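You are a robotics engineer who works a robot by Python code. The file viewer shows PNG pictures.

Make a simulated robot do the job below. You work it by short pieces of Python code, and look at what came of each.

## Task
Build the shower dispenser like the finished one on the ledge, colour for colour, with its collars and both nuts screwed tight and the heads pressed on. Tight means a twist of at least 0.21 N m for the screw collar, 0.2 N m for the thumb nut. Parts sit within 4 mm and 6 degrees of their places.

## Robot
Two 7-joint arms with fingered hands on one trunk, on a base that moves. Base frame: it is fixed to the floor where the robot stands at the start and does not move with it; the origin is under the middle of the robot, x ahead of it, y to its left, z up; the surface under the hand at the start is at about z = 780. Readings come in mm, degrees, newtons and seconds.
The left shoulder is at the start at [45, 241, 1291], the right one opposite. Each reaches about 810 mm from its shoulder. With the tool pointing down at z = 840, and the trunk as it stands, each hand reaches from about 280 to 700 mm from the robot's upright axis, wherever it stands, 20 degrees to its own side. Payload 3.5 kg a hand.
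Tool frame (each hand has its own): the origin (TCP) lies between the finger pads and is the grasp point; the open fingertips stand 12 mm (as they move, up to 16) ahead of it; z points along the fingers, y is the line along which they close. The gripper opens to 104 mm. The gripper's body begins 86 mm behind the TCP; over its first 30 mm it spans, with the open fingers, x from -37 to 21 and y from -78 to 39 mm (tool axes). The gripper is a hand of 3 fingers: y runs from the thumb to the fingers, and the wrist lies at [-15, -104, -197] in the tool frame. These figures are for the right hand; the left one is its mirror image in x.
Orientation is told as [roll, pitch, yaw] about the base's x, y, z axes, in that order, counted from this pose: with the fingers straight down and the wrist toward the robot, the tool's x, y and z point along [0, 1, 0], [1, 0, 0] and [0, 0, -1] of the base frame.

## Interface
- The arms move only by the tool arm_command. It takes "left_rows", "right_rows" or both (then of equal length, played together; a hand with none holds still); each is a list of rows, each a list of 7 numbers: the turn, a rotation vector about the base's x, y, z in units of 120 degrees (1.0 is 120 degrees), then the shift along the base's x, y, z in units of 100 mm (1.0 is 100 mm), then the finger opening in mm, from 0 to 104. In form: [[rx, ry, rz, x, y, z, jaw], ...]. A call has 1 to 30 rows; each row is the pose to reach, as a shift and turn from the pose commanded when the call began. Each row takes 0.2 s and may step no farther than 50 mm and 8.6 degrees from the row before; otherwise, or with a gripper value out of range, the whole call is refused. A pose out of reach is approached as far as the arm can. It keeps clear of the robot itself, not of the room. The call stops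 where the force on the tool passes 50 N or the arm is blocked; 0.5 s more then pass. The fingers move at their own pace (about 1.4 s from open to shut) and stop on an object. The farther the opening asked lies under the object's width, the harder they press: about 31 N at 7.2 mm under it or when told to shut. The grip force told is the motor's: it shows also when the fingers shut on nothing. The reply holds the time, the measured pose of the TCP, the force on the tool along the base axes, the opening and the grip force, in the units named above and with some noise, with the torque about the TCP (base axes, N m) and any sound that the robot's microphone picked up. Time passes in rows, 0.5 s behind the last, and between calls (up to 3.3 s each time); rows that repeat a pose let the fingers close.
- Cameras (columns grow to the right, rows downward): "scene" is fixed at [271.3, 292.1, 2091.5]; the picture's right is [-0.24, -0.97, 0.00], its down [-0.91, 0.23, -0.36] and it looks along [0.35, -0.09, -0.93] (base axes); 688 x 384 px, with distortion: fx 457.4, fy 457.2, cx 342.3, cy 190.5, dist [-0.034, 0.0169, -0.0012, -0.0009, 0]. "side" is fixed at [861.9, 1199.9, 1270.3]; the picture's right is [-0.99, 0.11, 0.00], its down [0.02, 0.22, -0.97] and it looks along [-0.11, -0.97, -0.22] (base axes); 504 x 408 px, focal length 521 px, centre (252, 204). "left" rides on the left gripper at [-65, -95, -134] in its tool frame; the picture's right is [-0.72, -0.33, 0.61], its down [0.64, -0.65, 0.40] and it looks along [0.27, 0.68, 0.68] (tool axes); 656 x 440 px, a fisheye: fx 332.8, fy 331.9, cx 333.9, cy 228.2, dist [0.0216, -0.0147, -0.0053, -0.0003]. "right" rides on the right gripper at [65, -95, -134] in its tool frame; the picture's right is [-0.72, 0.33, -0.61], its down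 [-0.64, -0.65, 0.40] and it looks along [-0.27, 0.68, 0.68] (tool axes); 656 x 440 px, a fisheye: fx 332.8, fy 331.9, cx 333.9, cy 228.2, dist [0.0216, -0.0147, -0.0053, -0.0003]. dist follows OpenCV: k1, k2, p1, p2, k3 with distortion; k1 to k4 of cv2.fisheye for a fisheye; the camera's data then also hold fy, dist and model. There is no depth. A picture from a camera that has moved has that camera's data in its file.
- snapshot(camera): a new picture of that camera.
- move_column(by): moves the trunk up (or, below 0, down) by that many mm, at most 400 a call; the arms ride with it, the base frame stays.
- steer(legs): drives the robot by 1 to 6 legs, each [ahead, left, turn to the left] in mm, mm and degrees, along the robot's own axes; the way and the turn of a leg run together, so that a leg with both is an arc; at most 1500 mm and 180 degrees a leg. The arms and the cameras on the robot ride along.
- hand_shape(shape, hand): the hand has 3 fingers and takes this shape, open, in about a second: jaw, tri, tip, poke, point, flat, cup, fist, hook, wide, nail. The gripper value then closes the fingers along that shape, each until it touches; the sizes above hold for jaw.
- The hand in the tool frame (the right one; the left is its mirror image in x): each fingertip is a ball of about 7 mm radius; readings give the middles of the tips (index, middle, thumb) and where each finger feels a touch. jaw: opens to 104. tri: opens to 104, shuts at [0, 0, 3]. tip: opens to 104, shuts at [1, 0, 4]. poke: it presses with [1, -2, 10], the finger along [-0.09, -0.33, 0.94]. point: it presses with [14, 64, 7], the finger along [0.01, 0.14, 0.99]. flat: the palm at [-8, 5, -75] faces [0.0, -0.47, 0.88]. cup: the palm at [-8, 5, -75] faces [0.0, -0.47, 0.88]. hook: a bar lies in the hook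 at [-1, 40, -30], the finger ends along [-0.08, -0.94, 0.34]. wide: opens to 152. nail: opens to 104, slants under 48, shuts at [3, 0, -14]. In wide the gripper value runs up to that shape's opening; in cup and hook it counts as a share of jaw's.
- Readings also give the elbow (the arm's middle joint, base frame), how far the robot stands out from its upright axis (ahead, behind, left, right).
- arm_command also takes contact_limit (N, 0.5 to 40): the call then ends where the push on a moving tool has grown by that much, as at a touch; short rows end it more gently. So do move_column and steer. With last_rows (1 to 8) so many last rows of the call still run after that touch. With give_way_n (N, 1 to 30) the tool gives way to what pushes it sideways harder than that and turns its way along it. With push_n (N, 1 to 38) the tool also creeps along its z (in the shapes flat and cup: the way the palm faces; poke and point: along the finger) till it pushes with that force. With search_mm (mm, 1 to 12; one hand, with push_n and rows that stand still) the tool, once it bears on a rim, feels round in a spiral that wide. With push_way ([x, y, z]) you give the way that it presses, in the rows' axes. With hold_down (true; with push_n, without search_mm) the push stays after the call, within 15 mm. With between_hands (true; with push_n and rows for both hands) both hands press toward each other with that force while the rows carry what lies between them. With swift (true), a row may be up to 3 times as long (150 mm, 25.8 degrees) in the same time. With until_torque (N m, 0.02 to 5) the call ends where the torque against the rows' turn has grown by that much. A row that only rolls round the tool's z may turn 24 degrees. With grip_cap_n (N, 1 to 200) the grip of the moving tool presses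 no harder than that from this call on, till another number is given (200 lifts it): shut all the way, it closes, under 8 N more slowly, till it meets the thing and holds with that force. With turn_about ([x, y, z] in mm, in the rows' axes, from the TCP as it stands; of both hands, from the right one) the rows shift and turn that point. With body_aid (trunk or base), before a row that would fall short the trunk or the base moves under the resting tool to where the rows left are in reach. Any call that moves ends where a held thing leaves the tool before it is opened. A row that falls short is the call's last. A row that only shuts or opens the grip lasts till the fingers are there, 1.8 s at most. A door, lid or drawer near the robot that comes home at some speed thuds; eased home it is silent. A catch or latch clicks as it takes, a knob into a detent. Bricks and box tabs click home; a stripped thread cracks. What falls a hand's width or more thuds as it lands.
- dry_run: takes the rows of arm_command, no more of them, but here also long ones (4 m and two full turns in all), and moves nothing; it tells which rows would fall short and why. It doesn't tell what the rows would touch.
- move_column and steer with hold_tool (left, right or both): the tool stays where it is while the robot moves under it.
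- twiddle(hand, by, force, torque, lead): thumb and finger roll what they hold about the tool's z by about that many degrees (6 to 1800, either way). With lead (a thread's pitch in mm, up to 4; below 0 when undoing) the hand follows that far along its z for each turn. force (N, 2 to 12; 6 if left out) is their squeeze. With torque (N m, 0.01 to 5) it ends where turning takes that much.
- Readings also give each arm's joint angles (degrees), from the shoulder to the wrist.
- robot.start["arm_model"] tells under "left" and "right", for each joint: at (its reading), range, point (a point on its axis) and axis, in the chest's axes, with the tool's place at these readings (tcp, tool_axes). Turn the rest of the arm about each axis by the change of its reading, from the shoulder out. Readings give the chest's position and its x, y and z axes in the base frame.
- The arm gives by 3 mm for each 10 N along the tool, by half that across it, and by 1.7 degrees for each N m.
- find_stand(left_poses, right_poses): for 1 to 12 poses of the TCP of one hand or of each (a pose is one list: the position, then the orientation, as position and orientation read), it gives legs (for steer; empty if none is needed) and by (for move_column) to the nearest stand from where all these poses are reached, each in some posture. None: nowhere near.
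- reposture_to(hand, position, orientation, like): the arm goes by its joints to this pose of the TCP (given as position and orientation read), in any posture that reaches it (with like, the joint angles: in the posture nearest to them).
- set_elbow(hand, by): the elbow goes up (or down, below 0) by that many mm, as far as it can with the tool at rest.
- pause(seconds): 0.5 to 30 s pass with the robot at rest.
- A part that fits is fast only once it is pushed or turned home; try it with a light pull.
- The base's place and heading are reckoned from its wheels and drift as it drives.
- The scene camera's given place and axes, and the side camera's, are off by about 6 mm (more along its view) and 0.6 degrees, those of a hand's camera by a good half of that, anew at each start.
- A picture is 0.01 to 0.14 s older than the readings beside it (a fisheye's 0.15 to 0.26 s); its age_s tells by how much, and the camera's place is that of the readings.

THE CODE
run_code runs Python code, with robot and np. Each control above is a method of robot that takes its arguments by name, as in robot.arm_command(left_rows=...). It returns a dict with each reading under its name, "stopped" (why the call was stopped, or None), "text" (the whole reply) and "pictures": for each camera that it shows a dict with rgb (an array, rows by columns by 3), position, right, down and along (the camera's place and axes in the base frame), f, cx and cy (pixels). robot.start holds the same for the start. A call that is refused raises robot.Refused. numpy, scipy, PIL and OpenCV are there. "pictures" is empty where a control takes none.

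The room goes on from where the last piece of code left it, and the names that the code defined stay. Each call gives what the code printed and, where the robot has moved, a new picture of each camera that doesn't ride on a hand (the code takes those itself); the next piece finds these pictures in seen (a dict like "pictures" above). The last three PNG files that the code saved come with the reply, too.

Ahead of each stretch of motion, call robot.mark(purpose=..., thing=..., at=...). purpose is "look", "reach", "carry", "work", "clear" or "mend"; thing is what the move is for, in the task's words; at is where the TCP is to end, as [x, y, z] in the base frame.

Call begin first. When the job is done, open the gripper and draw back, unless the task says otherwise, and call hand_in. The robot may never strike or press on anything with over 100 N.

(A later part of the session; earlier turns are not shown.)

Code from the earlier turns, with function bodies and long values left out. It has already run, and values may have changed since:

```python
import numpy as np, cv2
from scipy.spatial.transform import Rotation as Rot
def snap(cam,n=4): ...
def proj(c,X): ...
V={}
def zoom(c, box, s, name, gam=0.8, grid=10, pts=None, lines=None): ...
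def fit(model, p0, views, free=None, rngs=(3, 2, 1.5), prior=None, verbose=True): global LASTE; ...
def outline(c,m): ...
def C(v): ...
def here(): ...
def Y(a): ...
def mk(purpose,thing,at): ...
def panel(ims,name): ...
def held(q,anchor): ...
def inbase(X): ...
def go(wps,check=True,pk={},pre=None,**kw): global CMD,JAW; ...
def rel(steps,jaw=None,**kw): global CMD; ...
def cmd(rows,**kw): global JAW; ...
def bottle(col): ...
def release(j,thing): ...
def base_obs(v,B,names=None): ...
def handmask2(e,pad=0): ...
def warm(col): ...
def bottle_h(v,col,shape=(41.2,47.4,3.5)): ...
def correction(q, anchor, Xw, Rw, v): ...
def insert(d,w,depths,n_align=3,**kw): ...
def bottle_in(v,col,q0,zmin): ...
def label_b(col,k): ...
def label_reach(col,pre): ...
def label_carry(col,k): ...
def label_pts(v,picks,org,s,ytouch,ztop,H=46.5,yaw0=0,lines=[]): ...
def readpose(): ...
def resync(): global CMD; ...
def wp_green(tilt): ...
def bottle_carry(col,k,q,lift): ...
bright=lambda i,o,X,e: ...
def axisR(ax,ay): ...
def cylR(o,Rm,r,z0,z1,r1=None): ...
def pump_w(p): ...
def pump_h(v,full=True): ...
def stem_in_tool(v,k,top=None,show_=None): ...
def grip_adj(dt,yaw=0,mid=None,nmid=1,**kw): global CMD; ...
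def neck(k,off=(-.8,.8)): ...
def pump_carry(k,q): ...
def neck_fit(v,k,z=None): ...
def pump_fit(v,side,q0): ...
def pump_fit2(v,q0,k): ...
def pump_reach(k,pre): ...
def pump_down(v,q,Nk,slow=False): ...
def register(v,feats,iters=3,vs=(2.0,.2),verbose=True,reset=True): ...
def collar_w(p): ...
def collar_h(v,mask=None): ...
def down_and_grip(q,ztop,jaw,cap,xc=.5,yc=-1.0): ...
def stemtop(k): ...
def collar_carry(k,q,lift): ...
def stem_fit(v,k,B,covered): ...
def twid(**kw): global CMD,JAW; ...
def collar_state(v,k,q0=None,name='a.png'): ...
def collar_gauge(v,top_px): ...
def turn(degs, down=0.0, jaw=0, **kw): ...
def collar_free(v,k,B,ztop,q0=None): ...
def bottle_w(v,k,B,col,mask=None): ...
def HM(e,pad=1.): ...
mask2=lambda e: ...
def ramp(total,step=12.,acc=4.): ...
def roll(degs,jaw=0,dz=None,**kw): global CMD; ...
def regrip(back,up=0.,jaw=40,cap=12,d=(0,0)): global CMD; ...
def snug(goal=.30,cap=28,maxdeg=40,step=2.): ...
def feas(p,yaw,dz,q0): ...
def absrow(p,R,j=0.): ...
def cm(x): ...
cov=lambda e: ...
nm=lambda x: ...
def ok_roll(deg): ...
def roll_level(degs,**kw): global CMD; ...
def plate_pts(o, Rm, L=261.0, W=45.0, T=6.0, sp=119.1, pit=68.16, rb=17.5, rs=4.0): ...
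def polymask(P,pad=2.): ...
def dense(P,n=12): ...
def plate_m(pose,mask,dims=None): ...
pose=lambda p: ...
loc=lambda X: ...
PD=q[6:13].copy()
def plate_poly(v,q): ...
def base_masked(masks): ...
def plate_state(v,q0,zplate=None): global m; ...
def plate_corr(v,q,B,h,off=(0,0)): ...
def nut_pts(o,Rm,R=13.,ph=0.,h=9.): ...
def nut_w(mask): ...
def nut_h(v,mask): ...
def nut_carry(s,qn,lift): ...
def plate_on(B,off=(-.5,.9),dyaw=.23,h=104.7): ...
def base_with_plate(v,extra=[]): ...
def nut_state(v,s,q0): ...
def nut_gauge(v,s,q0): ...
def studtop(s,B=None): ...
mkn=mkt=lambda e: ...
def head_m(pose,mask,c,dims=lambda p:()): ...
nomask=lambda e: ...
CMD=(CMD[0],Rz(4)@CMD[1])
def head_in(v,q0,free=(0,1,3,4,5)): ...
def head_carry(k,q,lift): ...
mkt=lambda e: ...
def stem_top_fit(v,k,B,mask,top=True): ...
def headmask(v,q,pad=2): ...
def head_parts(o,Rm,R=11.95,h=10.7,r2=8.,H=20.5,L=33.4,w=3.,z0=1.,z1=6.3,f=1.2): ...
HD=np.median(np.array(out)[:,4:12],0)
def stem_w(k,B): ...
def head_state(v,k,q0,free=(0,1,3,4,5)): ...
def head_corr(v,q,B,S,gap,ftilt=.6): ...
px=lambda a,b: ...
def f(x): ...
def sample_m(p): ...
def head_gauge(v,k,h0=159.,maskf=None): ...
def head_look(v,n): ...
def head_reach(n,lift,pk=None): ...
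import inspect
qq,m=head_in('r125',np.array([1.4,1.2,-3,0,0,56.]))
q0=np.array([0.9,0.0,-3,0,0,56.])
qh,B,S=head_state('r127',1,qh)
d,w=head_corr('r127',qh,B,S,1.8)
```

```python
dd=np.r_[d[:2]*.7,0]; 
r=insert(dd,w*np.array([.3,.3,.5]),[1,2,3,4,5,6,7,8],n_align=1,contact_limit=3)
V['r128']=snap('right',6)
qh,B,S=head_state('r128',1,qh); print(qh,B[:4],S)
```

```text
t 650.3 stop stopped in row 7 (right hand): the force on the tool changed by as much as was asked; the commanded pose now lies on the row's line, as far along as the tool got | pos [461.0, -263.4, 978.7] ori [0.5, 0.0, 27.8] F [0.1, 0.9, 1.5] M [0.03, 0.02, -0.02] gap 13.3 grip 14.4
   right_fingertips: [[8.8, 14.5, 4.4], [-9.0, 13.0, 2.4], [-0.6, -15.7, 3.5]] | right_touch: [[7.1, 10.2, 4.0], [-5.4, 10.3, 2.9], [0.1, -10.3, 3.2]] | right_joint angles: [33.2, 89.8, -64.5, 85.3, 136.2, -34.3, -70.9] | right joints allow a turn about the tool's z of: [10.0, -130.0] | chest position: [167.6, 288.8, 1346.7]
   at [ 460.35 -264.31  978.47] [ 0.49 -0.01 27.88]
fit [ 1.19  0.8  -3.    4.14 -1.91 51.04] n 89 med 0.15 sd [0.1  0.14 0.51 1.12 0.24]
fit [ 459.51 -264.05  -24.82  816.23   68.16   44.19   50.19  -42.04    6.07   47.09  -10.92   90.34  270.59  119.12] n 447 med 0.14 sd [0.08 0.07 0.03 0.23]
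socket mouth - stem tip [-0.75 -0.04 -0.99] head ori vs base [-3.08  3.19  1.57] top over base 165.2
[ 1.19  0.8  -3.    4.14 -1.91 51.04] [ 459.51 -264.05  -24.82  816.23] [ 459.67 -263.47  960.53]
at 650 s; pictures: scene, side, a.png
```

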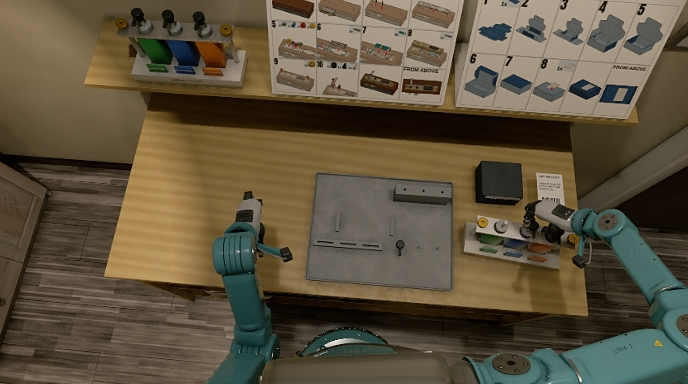

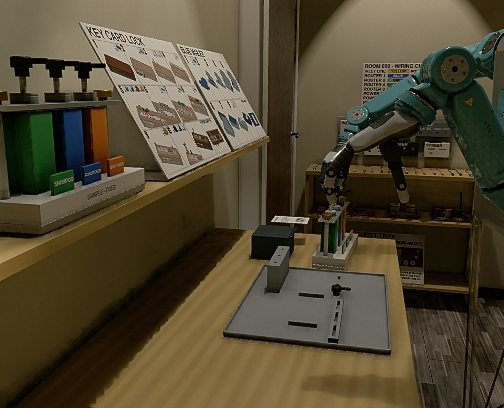

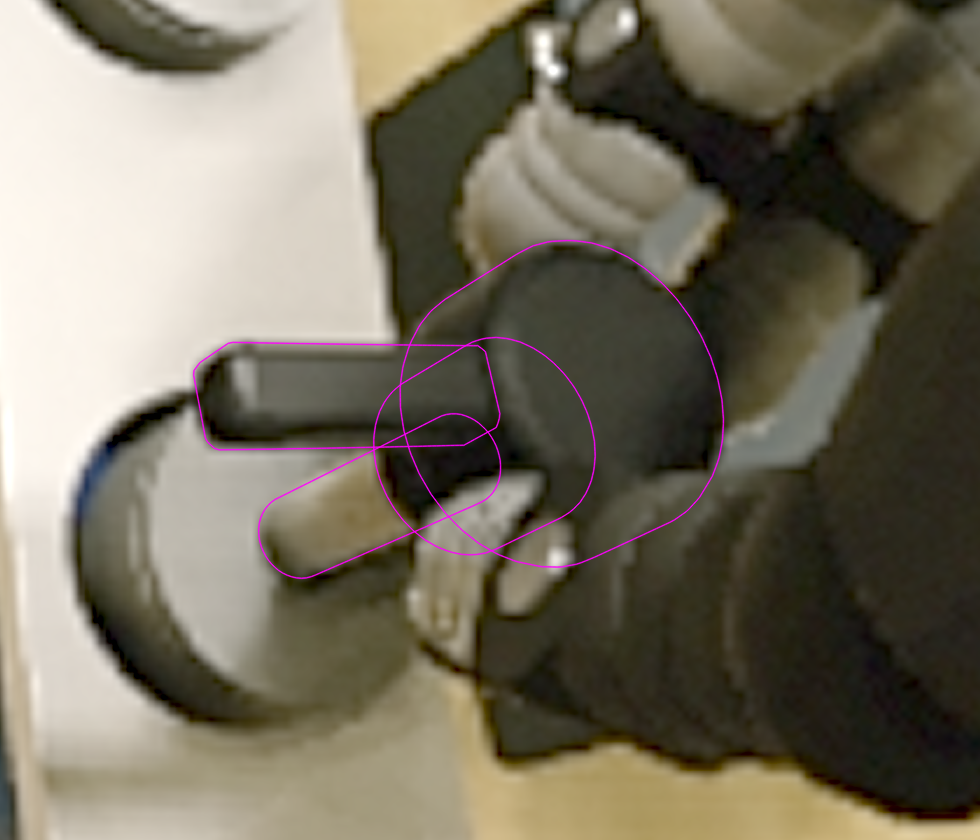

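```python
p,im=head_gauge('r128',1,165.); print(p)
print([k for k in V.keys()][-14:])
for v in ['r118','r119','r120','r121','r122']:
    try:
        q_,m_=head_in(v,np.array([1.4,1.2,-3,0,0,55.])); print(v,q_)
    except Exception as e: print(v,e)
```

```text
fit [ 459.51 -264.05  -24.82  816.23   68.16   44.19   50.19  -42.04    6.07   47.09  -10.92   90.34  270.59  119.12] n 447 med 0.14 sd [0.08 0.07 0.03 0.23]
fit [ -0.01   0.31 166.23   1.31  -0.09   3.82] n 91 med 0.2 sd [0.13 0.09 0.19 0.23 0.3  0.41]
[ -0.01   0.31 166.23   1.31  -0.09   3.82]
['r118', 'r119', 'r120', 'r121', 's121', 'l121', 'c121', 'r122', 'r123', 'r124', 'r125', 'r126', 'r127', 'r128']
fit [ 1.57  1.12 -3.    0.98 -0.38 54.54] n 97 med 0.23 sd [0.08 0.12 0.51 0.83 0.22]
r118 [ 1.57  1.12 -3.    0.98 -0.38 54.54]
fit [ 1.6   1.14 -3.    1.23 -0.64 54.47] n 93 med 0.2 sd [0.09 0.14 0.57 0.93 0.24]
r119 [ 1.6   1.14 -3.    1.23 -0.64 54.47]
fit [ 1.87  1.2  -3.    2.7   0.04 53.48] n 93 med 0.2 sd [0.08 0.11 0.46 0.75 0.22]
r120 [ 1.87  1.2  -3.    2.7   0.04 53.48]
fit [ 1.27  2.11 -3.    3.19  0.11 54.97] n 81 med 0.22 sd [0.09 0.13 0.53 0.84 0.27]
r121 [ 1.27  2.11 -3.    3.19  0.11 54.97]
fit [ 2.63  2.76 -3.    3.2  -0.41 53.11] n 81 med 0.16 sd [0.09 0.12 0.47 0.83 0.23]
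r122 [ 2.63  2.76 -3.    3.2  -0.41 53.11]
at 650 s; pictures: none, as the robot has not moved
```

```python
qh_keep=qh.copy()
for v in ['r119','r120','r121']:
    qh,B_,S_=head_state(v,2,np.array([1.4,1.2,-3,0,0,55.]))
    p,im=head_gauge(v,2,164.); print(v,p)
qh=qh_keep
qh,B,S=head_state('r127',1,qh); p,im=head_gauge('r127',1,167.); print(p)
qh,B,S=head_state('r128',1,qh_keep)
r=robot.snapshot(camera='right'); print(r['text'][:1500])
```

```text
fit [ 1.6   1.14 -3.    1.23 -0.64 54.47] n 93 med 0.2 sd [0.09 0.14 0.57 0.93 0.24]
fit [ 460.67 -264.14  -24.69  817.08   68.16   44.19   50.19  -42.04    6.07   47.09  -10.92   90.34  270.59  119.12] n 485 med 0.13 sd [0.05 0.04 0.02 0.14]
socket mouth - stem tip [-1.08 -0.27  2.17] head ori vs base [-0.39  0.22 -0.03] top over base 168.5
fit [ 460.67 -264.14  -24.69  817.08   68.16   44.19   50.19  -42.04    6.07   47.09  -10.92   90.34  270.59  119.12] n 485 med 0.13 sd [0.05 0.04 0.02 0.14]
fit [ -1.01  -0.19 168.49  -0.09  -0.06   0.19] n 96 med 0.2 sd [0.48 0.09 0.62 0.21 0.28 0.33]
r119 [ -1.01  -0.19 168.49  -0.09  -0.06   0.19]
fit [ 1.87  1.2  -3.    2.7   0.04 53.48] n 93 med 0.2 sd [0.08 0.11 0.46 0.75 0.22]
fit [ 460.37 -264.34  -24.85  817.17   68.16   44.19   50.19  -42.04    6.07   47.09  -10.92   90.34  270.59  119.12] n 490 med 0.15 sd [0.05 0.04 0.02 0.14]
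socket mouth - stem tip [-0.31  0.65 -1.89] head ori vs base [-0.5   1.86  0.97] top over base 164.4
fit [ 460.37 -264.34  -24.85  817.17   68.16   44.19   50.19  -42.04    6.07   47.09  -10.92   90.34  270.59  119.12] n 490 med 0.15 sd [0.05 0.04 0.02 0.14]
fit [  0.02   0.54 164.97   1.06   0.06   2.18] n 95 med 0.25 sd [0.13 0.07 0.21 0.25 0.28 0.4 ]
r120 [  0.02   0.54 164.97   1.06   0.06   2.18]
fit [ 1.27  2.11 -3.    3.19  0.11 54.97] n 81 med 0.22 sd [0.09 0.13 0.53 0.84 0.27]
fit [ 459.72 -263.87  -24.81  812.89   68.16   44.19   50.19  -42.04    6.07   47.09  -10.92   90.34  270.59  119.12] n 491 med 0.14 sd [0.05 0.04 0.02 0.13]
socket mouth - stem tip [ 0.81  0.29 -7.33] head ori vs base [-0.48  2.14 -0.7 ] top over base 159.0
fit [ 459.72 -263.87  -24.81  812.89   68.16   44.19   50.19  -42.04    6.07   47.09  -10.92   90.34  270.59  119.12] n 491 med 0.14 sd [0.05 0.04 0.02 0.13]
fit [  0.1    0.04 160.89  -0.68   0.22   2.65] n 86 med 0.24 sd [0.24 0.09 0.31 0.25 0.61 0.48]
r121 [  0.1    0.04 160.89  -0.68   0.22   2.65]
fit [ 1.41 -0.31 -3.    0.26 -0.43 52.32] n 94 med 0.16 sd [0.09 0.12 0.44 0.83 0.23]
fit [ 460.49 -264.8   -24.83  814.88   68.16   44.19   50.19  -42.04    6.07   47.09  -10.92   90.34  270.59  119.12] n 431 med 0.14 sd [0.08 0.06 0.03 0.23]
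socket mouth - stem tip [-0.54 -0.3   1.3 ] head ori vs base [-0.1   0.39  0.42] top over base 167.6
fit [ 460.49 -264.8   -24.83  814.88   68.16   44.19   50.19  -42.04    6.07   47.09  -10.92   90.34  270.59  119.12] n 431 med 0.14 sd [0.08 0.06 0.03 0.23]
fit [  0.04  -0.29 167.01   0.39  -0.02   0.09] n 95 med 0.16 sd [0.14 0.07 0.21 0.19 0.26 0.24]
[  0.04  -0.29 167.01   0.39  -0.02   0.09]
fit [ 1.19  0.8  -3.    4.14 -1.92 51.04] n 89 med 0.15 sd [0.1  0.14 0.51 1.13 0.24]
fit [ 459.51 -264.05  -24.82  816.23   68.16   44.19   50.19  -42.04    6.07   47.09  -10.92   90.34  270.59  119.12] n 447 med 0.14 sd [0.08 0.07 0.03 0.23]
socket mouth - stem tip [-0.75 -0.04 -0.99] head ori vs base [-3.08  3.18  1.57] top over base 165.2
taken
at 650 s; pictures: a.png
```

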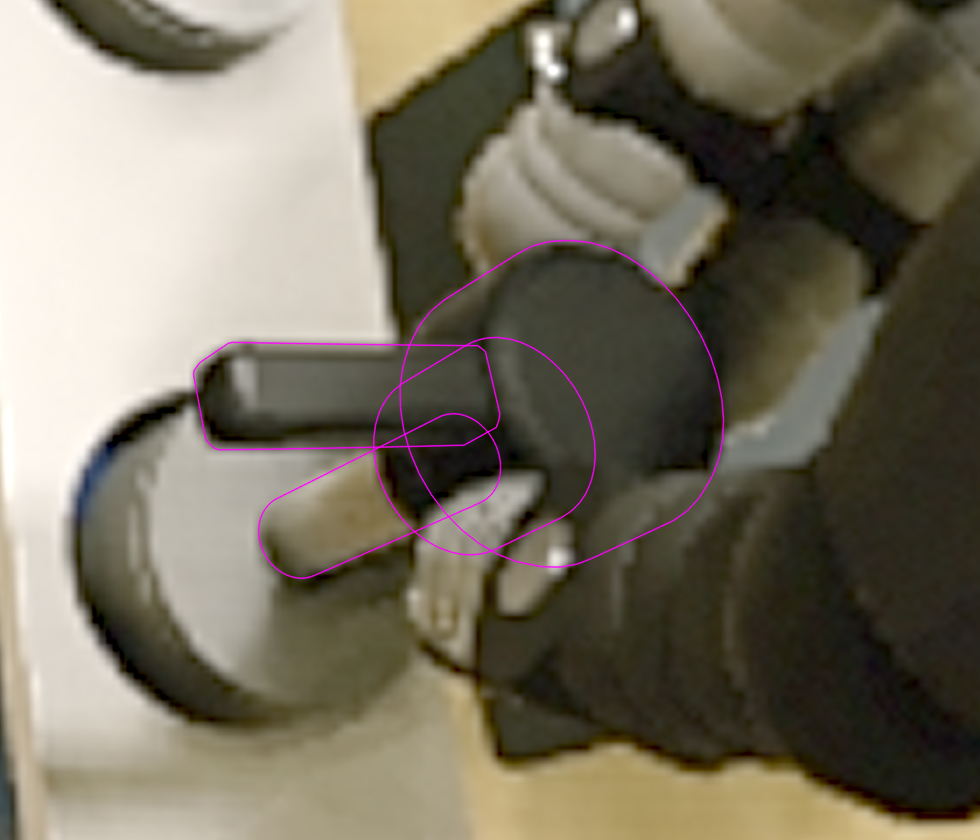

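```python
mk('work','head',[460,-264,969.5])
ty=here()[1][:,1]
r=rel([np.r_[-ty[:2]*0.8*min(1,(i+1)/2),-(i+1)*1.0] for i in range(10)],contact_limit=9,grip_cap_n=28)
V['r129']=snap('right',6)
qh,B,S=head_state('r129',1,qh); print(qh)
p,im=head_gauge('r129',1,163.); print(p)
```

```text
t 652.9 stop stopped in row 10 (right hand): the force on the tool changed by as much as was asked; the commanded pose now lies on the row's line, as far along as the tool got | pos [461.4, -266.0, 975.0] ori [0.5, -0.1, 27.8] F [-0.6, 1.0, 2.2] M [-0.01, 0.02, -0.01] gap 11.7 grip 28.2
   right_fingertips: [[7.1, 14.5, 5.6], [-8.8, 12.5, 2.8], [1.2, -14.4, 2.9]] | right_touch: [[6.5, 12.7, 4.9], [-6.4, 8.4, 5.3], [0.6, -11.0, 2.8]] | right_joint angles: [32.9, 89.3, -64.5, 84.5, 137.0, -34.3, -72.0] | right joints allow a turn about the tool's z of: [10.0, -130.0] | chest position: [167.4, 289.1, 1346.7]
   at [ 461.17 -266.94  974.34] [ 0.61 -0.13 27.87]
fit [ 2.02  1.25 -3.    1.83 -0.67 55.2 ] n 93 med 0.23 sd [0.09 0.15 0.6  0.95 0.28]
fit [ 460.98 -265.41  -24.87  815.79   68.16   44.19   50.19  -42.04    6.07   47.09  -10.92   90.34  270.59  119.12] n 443 med 0.14 sd [0.09 0.07 0.03 0.24]
socket mouth - stem tip [-0.53  0.2  -4.72] head ori vs base [-0.94  1.69 -2.47] top over base 161.6
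[ 2.02  1.25 -3.    1.83 -0.67 55.2 ]
fit [ 460.98 -265.41  -24.87  815.79   68.16   44.19   50.19  -42.04    6.07   47.09  -10.92   90.34  270.59  119.12] n 443 med 0.14 sd [0.09 0.07 0.03 0.24]
fit [  0.     0.18 161.81  -2.55   0.01   1.91] n 94 med 0.24 sd [0.13 0.08 0.21 0.26 0.26 0.49]
[  0.     0.18 161.81  -2.55   0.01   1.91]
at 653 s; pictures: scene, side, a.png
```

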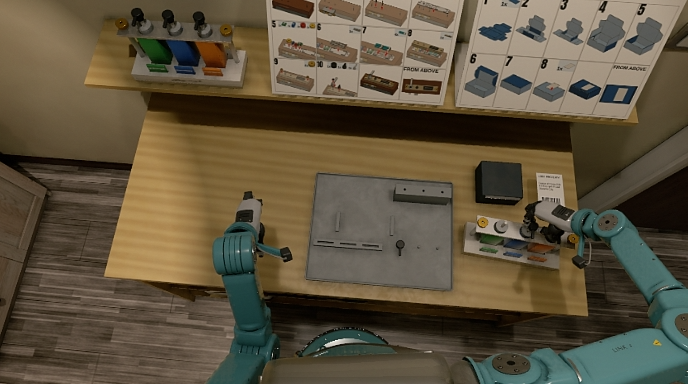

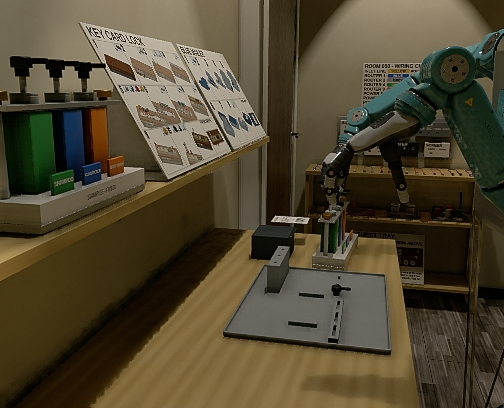

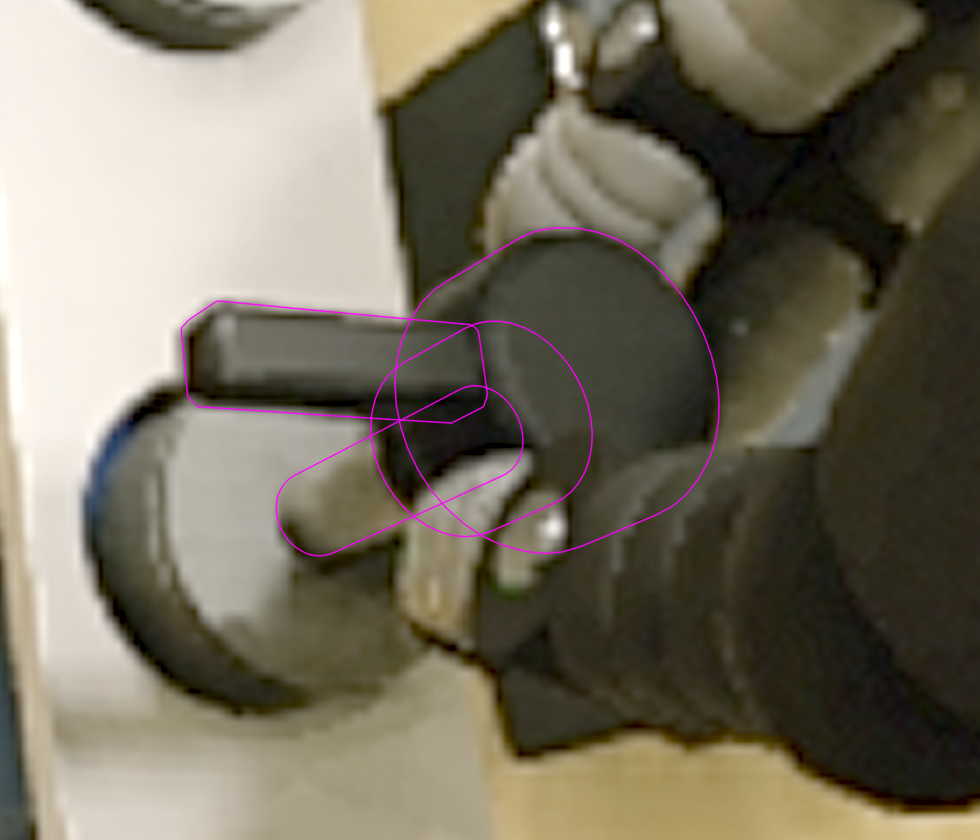

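```python
r=rel([np.r_[0,0,-(i+1)*1.0,0,0,2.0*min(1,(i+1)/2)] for i in range(15)],contact_limit=18)
V['r130']=snap('right',6)
qh,B,S=head_state('r130',1,qh); print(qh)
p,im=head_gauge('r130',1,158.); print(p)
```

```text
t 656.7 stop stopped in row 15 (right hand): the force on the tool changed by as much as was asked; the commanded pose now lies on the row's line, as far along as the tool got | pos [461.9, -266.6, 970.0] ori [0.2, -0.5, 29.4] F [-1.2, 0.9, 5.2] M [0.03, 0.04, -0.02] gap 11.1 grip 28.3
   right_fingertips: [[11.4, 14.2, 5.5], [-9.9, 10.9, 2.1], [0.3, -14.6, 3.0]] | right_touch: [[9.0, 10.5, 4.5], [-6.9, 8.4, 3.8], [0.2, -9.8, 2.9]] | right_joint angles: [32.3, 88.3, -64.2, 82.9, 138.6, -35.1, -75.2] | right joints allow a turn about the tool's z of: [20.0, -120.0] | chest position: [168.0, 290.6, 1345.9] | heard: snap
   at [ 461.13 -266.62  969.42] [ 0.29 -0.44 29.29]
fit [ 2.61  1.8  -3.    2.19 -0.37 48.47] n 81 med 0.2 sd [0.1  0.12 0.43 0.92 0.25]
fit [ 460.49 -264.45  -24.79  815.83   68.16   44.19   50.19  -42.04    6.07   47.09  -10.92   90.34  270.59  119.12] n 449 med 0.17 sd [0.08 0.07 0.03 0.23]
socket mouth - stem tip [ 0.06  0.33 -9.67] head ori vs base [-0.68  1.71  5.6 ] top over base 156.6
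[ 2.61  1.8  -3.    2.19 -0.37 48.47]
fit [ 460.49 -264.45  -24.79  815.83   68.16   44.19   50.19  -42.04    6.07   47.09  -10.92   90.34  270.59  119.12] n 449 med 0.17 sd [0.08 0.07 0.03 0.23]
fit [ -0.03   0.18 157.8    5.36  -0.03   1.84] n 84 med 0.2 sd [0.14 0.08 0.2  0.21 0.26 0.34]
[ -0.03   0.18 157.8    5.36  -0.03   1.84]
at 657 s; pictures: scene, side, a.png
```

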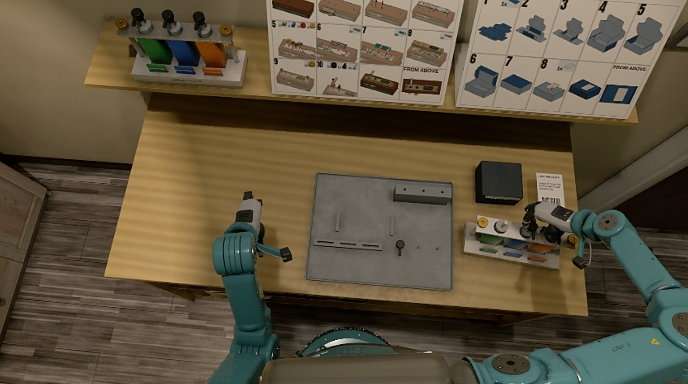

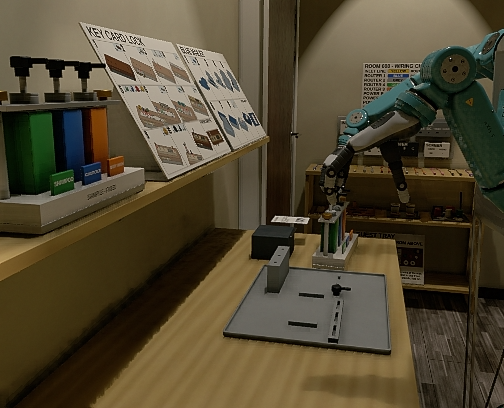

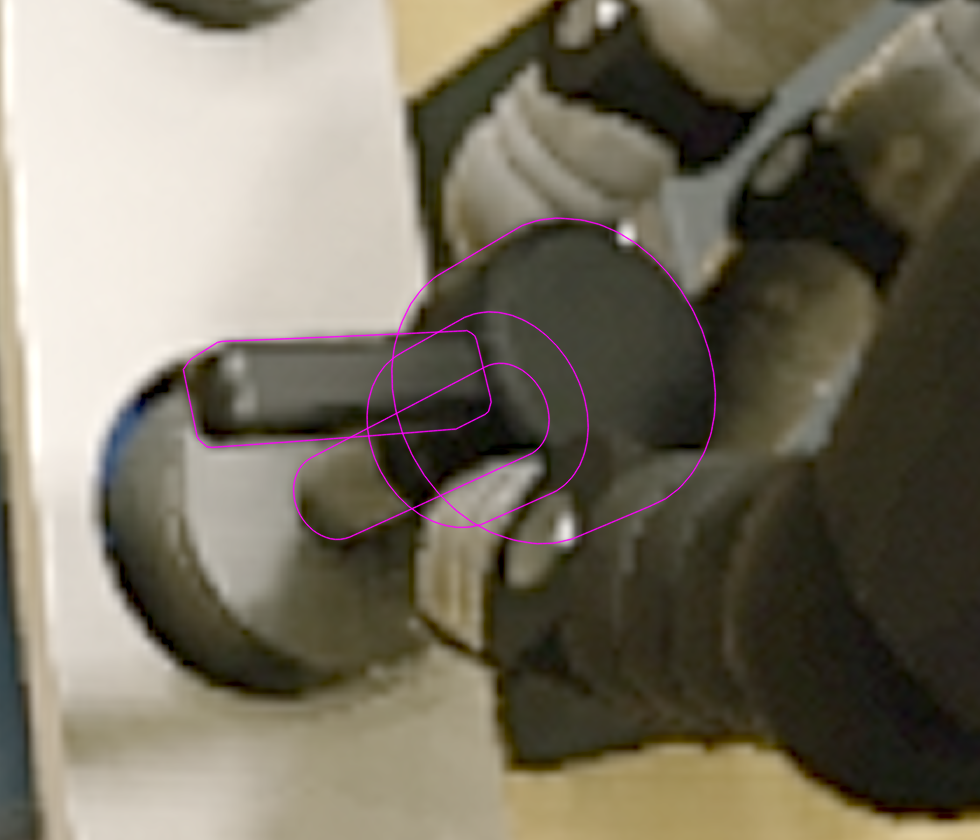

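```python
Rm=here()[1]; c_=Rm@np.array([2.0,1.5,0])
def st(a,dz): 
    return np.r_[c_-Rot.from_rotvec([0,0,np.radians(a)]).as_matrix()@c_+[0,0,dz],0,0,a]
r=rel([st(-1.5,.3),st(-3.5,.6),st(-5,.8),st(-5.5,.8),st(-5.5,.8),st(-5.5,.8)],until_torque=0.15)
V['r131']=snap('right',6)
qh,B,S=head_state('r131',1,qh); print(qh)
p,im=head_gauge('r131',1,158.); print(p)
```

```text
t 658.0 stop None | pos [460.5, -264.8, 970.1] ori [0.6, -0.2, 24.5] F [-1.9, 0.4, 2.6] M [0.05, -0.02, 0.08] gap 11.1 grip 28.2
   right_mean force: [-0.18, 0.37, 2.53] | right_fingertips: [[9.5, 14.6, 4.8], [-9.9, 10.9, 2.1], [-0.6, -13.7, 2.0]] | right_touch: [[7.5, 12.4, 5.1], [-6.8, 8.6, 3.6], [-0.8, -9.6, 3.3]] | right_joint angles: [31.7, 89.7, -64.8, 85.8, 137.0, -30.7, -69.3] | right joints allow a turn about the tool's z of: [10.0, -130.0] | chest position: [168.1, 290.3, 1345.9]
   at [ 461.64 -265.68  969.16] [ 0.72 -0.34 24.55]
fit [ 2.84  1.75 -3.    1.4  -1.21 45.49] n 84 med 0.27 sd [0.11 0.14 0.51 1.13 0.24]
fit [ 461.45 -263.4   -24.79  815.     68.16   44.19   50.19  -42.04    6.07   47.09  -10.92   90.34  270.59  119.12] n 439 med 0.13 sd [0.09 0.08 0.02 0.25]
socket mouth - stem tip [-0.06  0.23 -9.09] head ori vs base [-0.86  1.08  3.85] top over base 157.2
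[ 2.84  1.75 -3.    1.4  -1.21 45.49]
fit [ 461.45 -263.4   -24.79  815.     68.16   44.19   50.19  -42.04    6.07   47.09  -10.92   90.34  270.59  119.12] n 439 med 0.13 sd [0.09 0.08 0.02 0.25]
fit [ -0.05   0.31 157.9    3.68  -0.04   1.23] n 86 med 0.23 sd [0.16 0.08 0.23 0.22 0.27 0.42]
[ -0.05   0.31 157.9    3.68  -0.04   1.23]
at 658 s; pictures: scene, side, a.png
```

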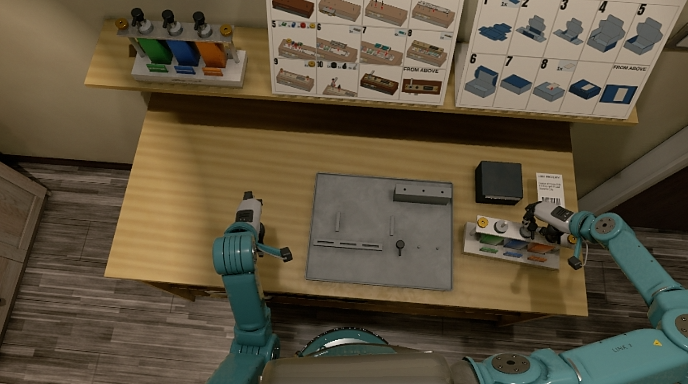

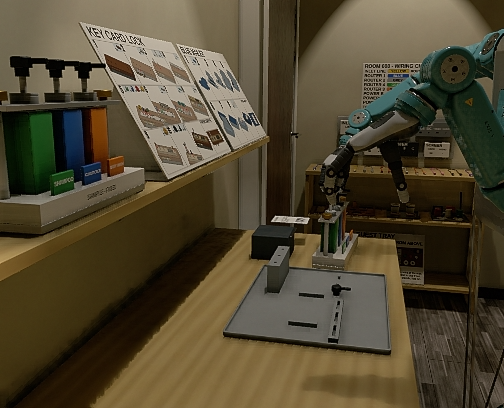

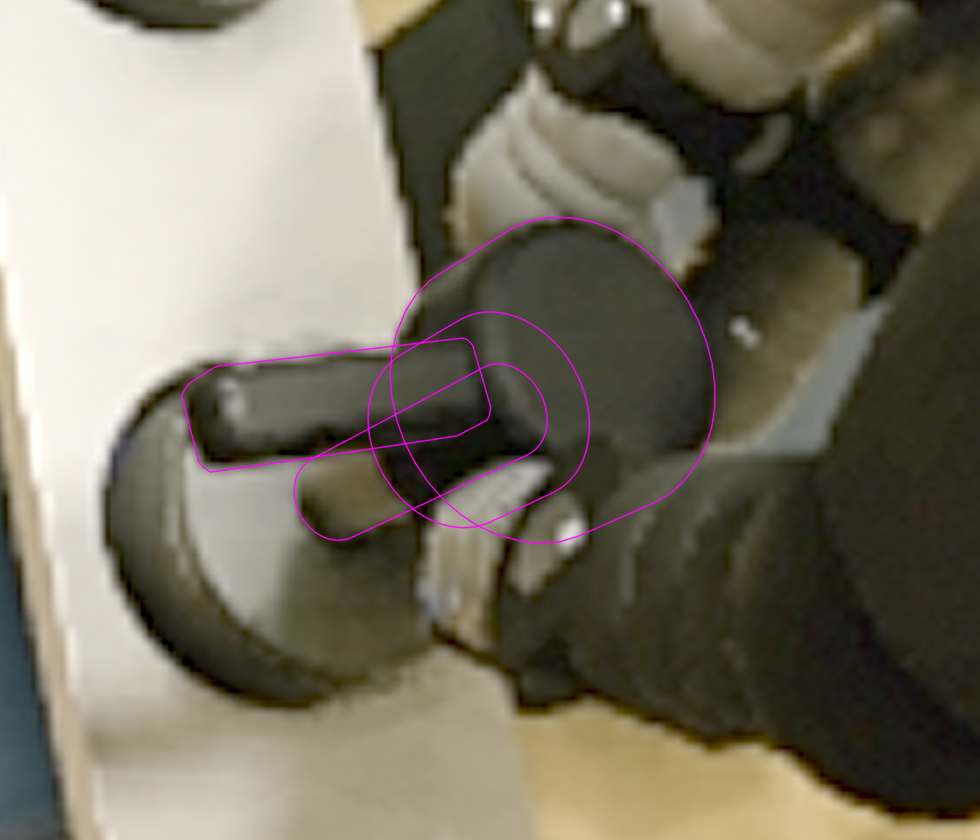

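```python
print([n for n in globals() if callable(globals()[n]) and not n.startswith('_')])
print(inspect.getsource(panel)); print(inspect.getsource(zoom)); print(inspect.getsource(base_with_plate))
from PIL import Image
zoom(C('r130'),(60,120,400,440),3,'a.png',gam=.6)
zoom(C('r131'),(60,120,400,440),3,'b.png',gam=.6)
```

```text
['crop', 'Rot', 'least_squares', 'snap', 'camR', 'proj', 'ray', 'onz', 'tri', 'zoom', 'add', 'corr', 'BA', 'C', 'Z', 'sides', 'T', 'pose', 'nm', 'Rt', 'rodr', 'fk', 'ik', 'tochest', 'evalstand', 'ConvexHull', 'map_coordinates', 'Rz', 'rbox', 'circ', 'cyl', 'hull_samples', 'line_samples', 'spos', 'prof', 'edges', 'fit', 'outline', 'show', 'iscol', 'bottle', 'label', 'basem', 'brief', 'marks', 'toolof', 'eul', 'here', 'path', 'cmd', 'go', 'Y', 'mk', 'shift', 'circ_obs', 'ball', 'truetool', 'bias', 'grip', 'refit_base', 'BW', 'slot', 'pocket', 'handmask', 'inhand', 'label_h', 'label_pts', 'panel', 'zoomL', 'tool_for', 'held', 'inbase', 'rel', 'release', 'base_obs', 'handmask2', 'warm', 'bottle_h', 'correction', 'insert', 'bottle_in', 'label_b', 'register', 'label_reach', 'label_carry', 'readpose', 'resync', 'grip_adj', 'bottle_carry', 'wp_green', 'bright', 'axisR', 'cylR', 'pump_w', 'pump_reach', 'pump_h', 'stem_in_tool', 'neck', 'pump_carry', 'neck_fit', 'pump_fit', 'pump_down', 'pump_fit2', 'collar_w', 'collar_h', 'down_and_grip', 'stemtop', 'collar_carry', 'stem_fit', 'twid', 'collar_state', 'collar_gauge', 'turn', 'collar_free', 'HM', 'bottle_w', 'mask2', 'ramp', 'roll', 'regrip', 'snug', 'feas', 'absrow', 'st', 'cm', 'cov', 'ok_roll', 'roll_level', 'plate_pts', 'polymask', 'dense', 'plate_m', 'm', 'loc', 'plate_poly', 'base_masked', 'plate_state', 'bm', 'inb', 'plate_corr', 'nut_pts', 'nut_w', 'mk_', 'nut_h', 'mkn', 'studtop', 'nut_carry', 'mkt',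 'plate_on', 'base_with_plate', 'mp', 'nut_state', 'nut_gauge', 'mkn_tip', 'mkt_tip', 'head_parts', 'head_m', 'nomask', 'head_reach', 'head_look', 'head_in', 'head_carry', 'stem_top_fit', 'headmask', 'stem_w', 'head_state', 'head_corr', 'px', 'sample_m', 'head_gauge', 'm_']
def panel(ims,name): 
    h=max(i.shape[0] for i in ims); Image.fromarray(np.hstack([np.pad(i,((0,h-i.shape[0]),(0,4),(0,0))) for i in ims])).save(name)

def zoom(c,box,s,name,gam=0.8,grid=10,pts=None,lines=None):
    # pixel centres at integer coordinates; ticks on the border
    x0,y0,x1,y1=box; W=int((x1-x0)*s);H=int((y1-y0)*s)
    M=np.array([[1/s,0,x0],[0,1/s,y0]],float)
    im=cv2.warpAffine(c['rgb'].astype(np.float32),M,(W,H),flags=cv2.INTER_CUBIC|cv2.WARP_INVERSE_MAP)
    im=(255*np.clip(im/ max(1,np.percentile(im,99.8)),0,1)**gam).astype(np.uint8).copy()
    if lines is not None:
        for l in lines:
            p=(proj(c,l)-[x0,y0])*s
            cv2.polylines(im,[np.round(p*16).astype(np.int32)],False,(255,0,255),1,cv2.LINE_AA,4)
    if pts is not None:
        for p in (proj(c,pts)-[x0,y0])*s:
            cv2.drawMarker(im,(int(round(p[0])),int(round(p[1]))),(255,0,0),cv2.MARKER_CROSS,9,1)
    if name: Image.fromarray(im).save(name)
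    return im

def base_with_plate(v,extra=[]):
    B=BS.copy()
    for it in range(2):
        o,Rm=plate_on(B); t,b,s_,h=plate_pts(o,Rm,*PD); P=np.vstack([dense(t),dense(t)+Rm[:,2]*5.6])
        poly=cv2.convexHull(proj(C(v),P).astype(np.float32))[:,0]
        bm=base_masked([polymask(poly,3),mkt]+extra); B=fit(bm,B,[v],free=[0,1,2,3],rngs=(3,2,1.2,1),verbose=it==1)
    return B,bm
at 658 s; pictures: a.png, b.png
```

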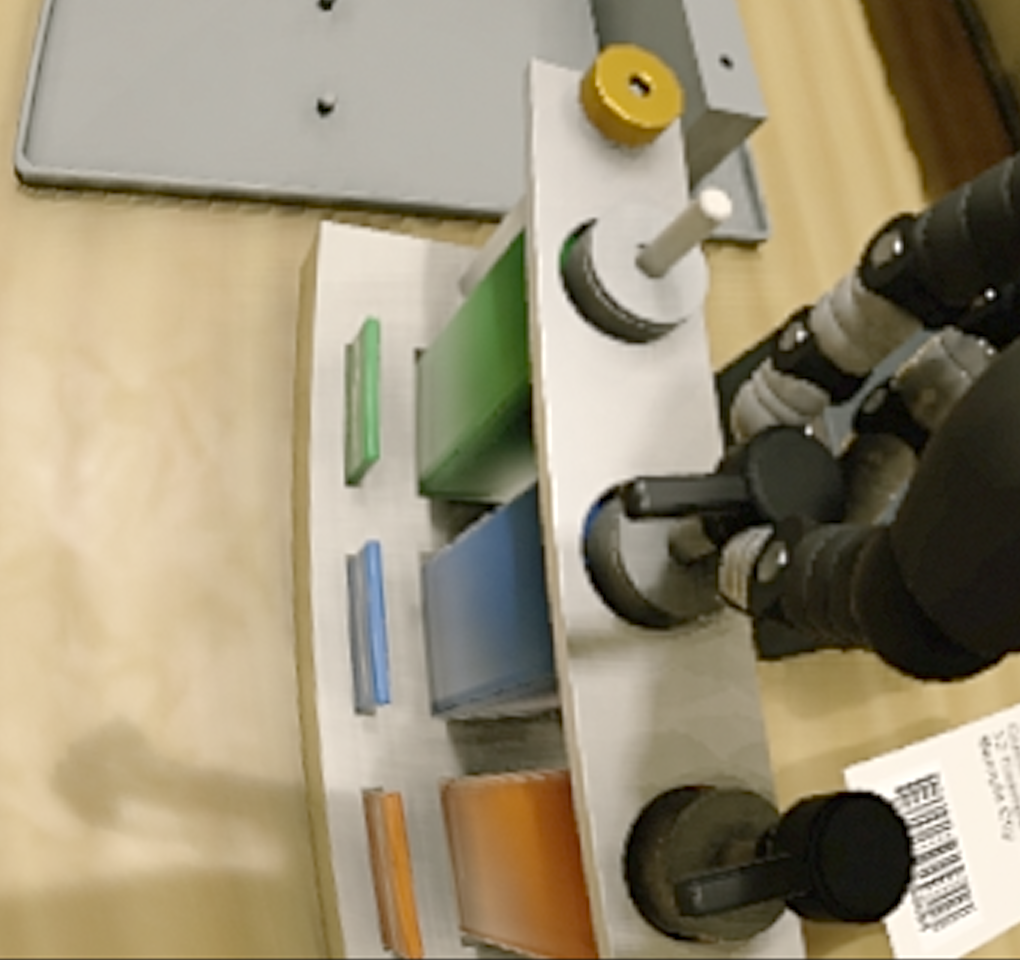

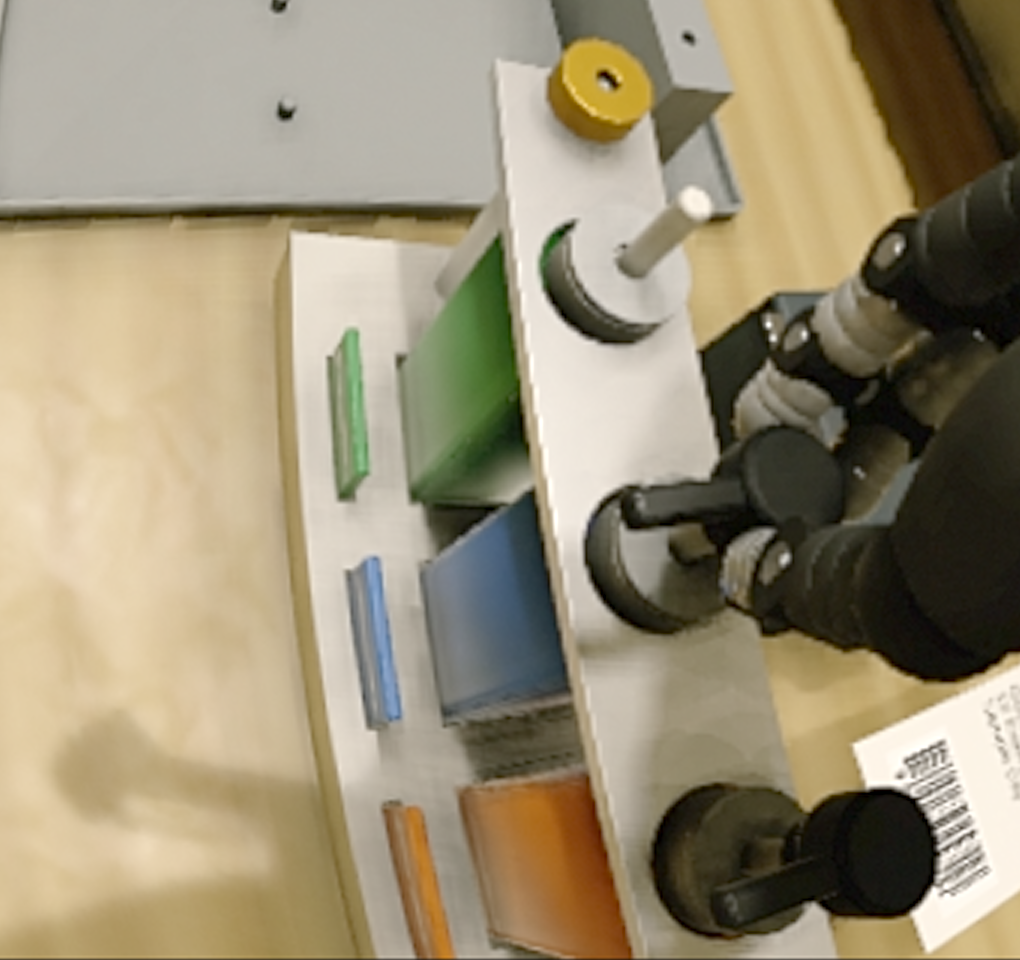

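```python
qk=qh.copy()
def free_head(v,k,B,mask=None):
    c=C(v); S=stem_w(k,B)
    pose=lambda p:(np.array([S[0]+p[0],S[1]+p[1],B[3]+p[2]]),Rot.from_rotvec(np.radians([p[4],p[5],0])).as_matrix()@Y(B[2]+p[3]))
    m=head_m(pose,mask or (lambda e:np.zeros(len(e),bool)),c,lambda p:HD)
    p=fit(m,[0,0,157.8,0,0,0],[v],rngs=(4,3,2,1.2),prior=lambda p:np.r_[p[:2]*1,p[4:6]*1.5]); return p,m
for v in ['r127','r129','r130','r131']:
    q_,m_=head_in(v,qk); B_,bm=base_with_plate(v,[headmask(v,q_)])
    print(v,'bottle'); pb,mb=bottle_w(v,1,B_,'blue',mask=lambda e,v=v,B_=B_:polymask(cv2.convexHull(proj(C(v),np.vstack([dense(plate_pts(*plate_on(B_),*PD)[0]),dense(plate_pts(*plate_on(B_),*PD)[0])+plate_on(B_)[1][:,2]*5.6])).astype(np.float32))[:,0],3)(e)|(e[:,0]>250))
    print(v,'orange head'); p,m=free_head(v,2,B_)
zoom(C(v),(240,250,390,440),5,'a.png',gam=.5,lines=[outline(C(v),x) for x in m(p)])
qh=qk
```

```text
fit [ 1.41 -0.31 -3.    0.25 -0.43 52.32] n 94 med 0.16 sd [0.09 0.12 0.44 0.83 0.23]
fit [ 460.49 -264.8   -24.83  814.88   68.16   44.19   50.19  -42.04    6.07   47.09  -10.92   90.34  270.59  119.12] n 431 med 0.14 sd [0.08 0.06 0.03 0.23]
r127 bottle
fit [-0.27  1.14  0.67  0.38 -0.49] n 29 med 0.15 sd [0.95 0.78 0.93 1.35 4.09]
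r127 orange head
fit [  1.22   0.17 155.7    0.32   0.01   0.12] n 131 med 0.21 sd [0.2  0.17 0.35 0.19 0.25 0.3 ]
fit [ 2.26  0.89 -3.    0.28 -0.55 45.46] n 66 med 0.26 sd [0.11 0.15 0.61 0.96 0.27]
fit [ 460.98 -265.41  -24.87  815.79   68.16   44.19   50.19  -42.04    6.07   47.09  -10.92   90.34  270.59  119.12] n 443 med 0.14 sd [0.09 0.07 0.03 0.24]
r129 bottle
fit [-0.24  0.41  0.27  0.18 -0.52] n 27 med 0.16 sd [0.82 0.66 0.83 1.15 4.03]
r129 orange head
fit [  1.     0.11 155.95   0.71  -0.09   0.02] n 131 med 0.21 sd [0.2  0.15 0.31 0.18 0.28 0.24]
fit [ 2.6   1.8  -3.    2.19 -0.39 48.49] n 81 med 0.19 sd [0.09 0.12 0.43 0.91 0.24]
fit [ 460.49 -264.45  -24.79  815.83   68.16   44.19   50.19  -42.04    6.07   47.09  -10.92   90.34  270.59  119.12] n 449 med 0.17 sd [0.08 0.07 0.03 0.23]
r130 bottle
fit [-0.25  1.53  0.94  0.5  -0.52] n 29 med 0.23 sd [0.92 0.79 1.09 1.52 4.1 ]
r130 orange head
fit [  1.19   0.38 155.95   0.73  -0.08  -0.08] n 131 med 0.23 sd [0.22 0.16 0.34 0.18 0.26 0.27]
fit [ 2.84  1.75 -3.    1.4  -1.21 45.49] n 84 med 0.27 sd [0.11 0.14 0.51 1.14 0.24]
fit [ 461.45 -263.4   -24.79  815.     68.16   44.19   50.19  -42.04    6.07   47.09  -10.92   90.34  270.59  119.12] n 439 med 0.13 sd [0.09 0.08 0.02 0.25]
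r131 bottle
fit [-0.41  0.89  0.5   0.16 -2.86] n 31 med 0.15 sd [1.16 0.67 0.82 1.2  2.46]
r131 orange head
fit [  0.73  -0.44 156.65   0.45   0.04   0.31] n 129 med 0.19 sd [0.2  0.19 0.34 0.18 0.24 0.43]
at 658 s; pictures: a.png
```

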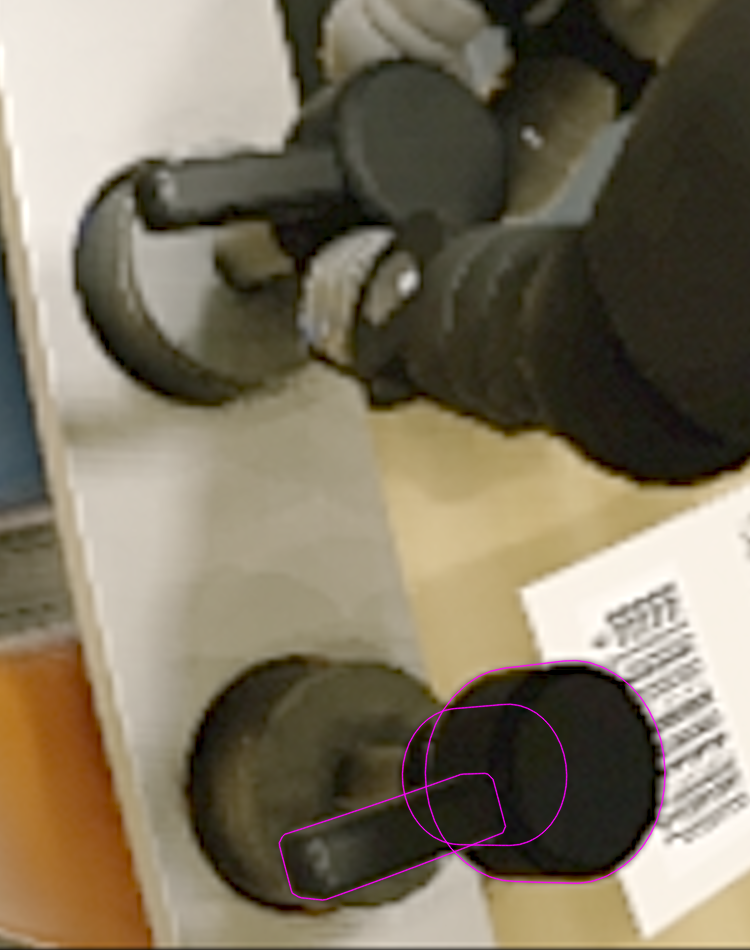

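```python
Rm=here()[1]; c_=Rm@np.array([2.0,1.5,0])
r=rel([st(-1.2,0),st(-2.5,0),st(-3.8,0),st(-4.7,0),st(-5,0),st(-5,0),st(-5,0)],until_torque=0.12)
V['r132']=snap('right',6)
qh,B,S=head_state('r132',1,qh); print(qh)
p,im=head_gauge('r132',1,158.); print(p)
```

```text
t 659.4 stop None | pos [460.9, -264.5, 969.7] ori [0.7, -0.4, 19.5] F [0.4, -0.5, 2.8] M [0.03, 0.0, 0.06] gap 11.2 grip 27.2
   right_mean force: [-0.7, -0.55, 2.63] | right_fingertips: [[9.5, 14.6, 4.8], [-9.9, 10.9, 2.1], [-0.6, -13.7, 2.0]] | right_touch: [[8.0, 11.9, 5.1], [-7.0, 9.5, 3.2], [-0.1, -11.2, 3.1]] | right_joint angles: [30.8, 91.1, -65.4, 88.8, 135.2, -25.7, -63.0] | right joints allow a turn about the tool's z of: [10.0, -130.0] | chest position: [168.2, 290.2, 1345.9]
   at [ 459.6  -265.86  969.51] [ 0.67 -0.39 19.51]
fit [ 2.01  2.29 -3.    1.01 -2.46 45.31] n 83 med 0.24 sd [0.11 0.13 0.55 1.1  0.24]
fit [ 460.59 -264.81  -24.84  814.25   68.16   44.19   50.19  -42.04    6.07   47.09  -10.92   90.34  270.59  119.12] n 449 med 0.12 sd [0.1  0.08 0.02 0.27]
socket mouth - stem tip [-0.05  0.37 -8.  ] head ori vs base [-1.84  0.18 -0.97] top over base 158.3
[ 2.01  2.29 -3.    1.01 -2.46 45.31]
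fit [ 460.59 -264.81  -24.84  814.25   68.16   44.19   50.19  -42.04    6.07   47.09  -10.92   90.34  270.59  119.12] n 449 med 0.12 sd [0.1  0.08 0.02 0.27]
fit [ -0.04   0.8  158.83  -1.22  -0.16   0.04] n 82 med 0.24 sd [0.15 0.09 0.22 0.22 0.41 0.25]
[ -0.04   0.8  158.83  -1.22  -0.16   0.04]
at 659 s; pictures: scene, side, a.png
```

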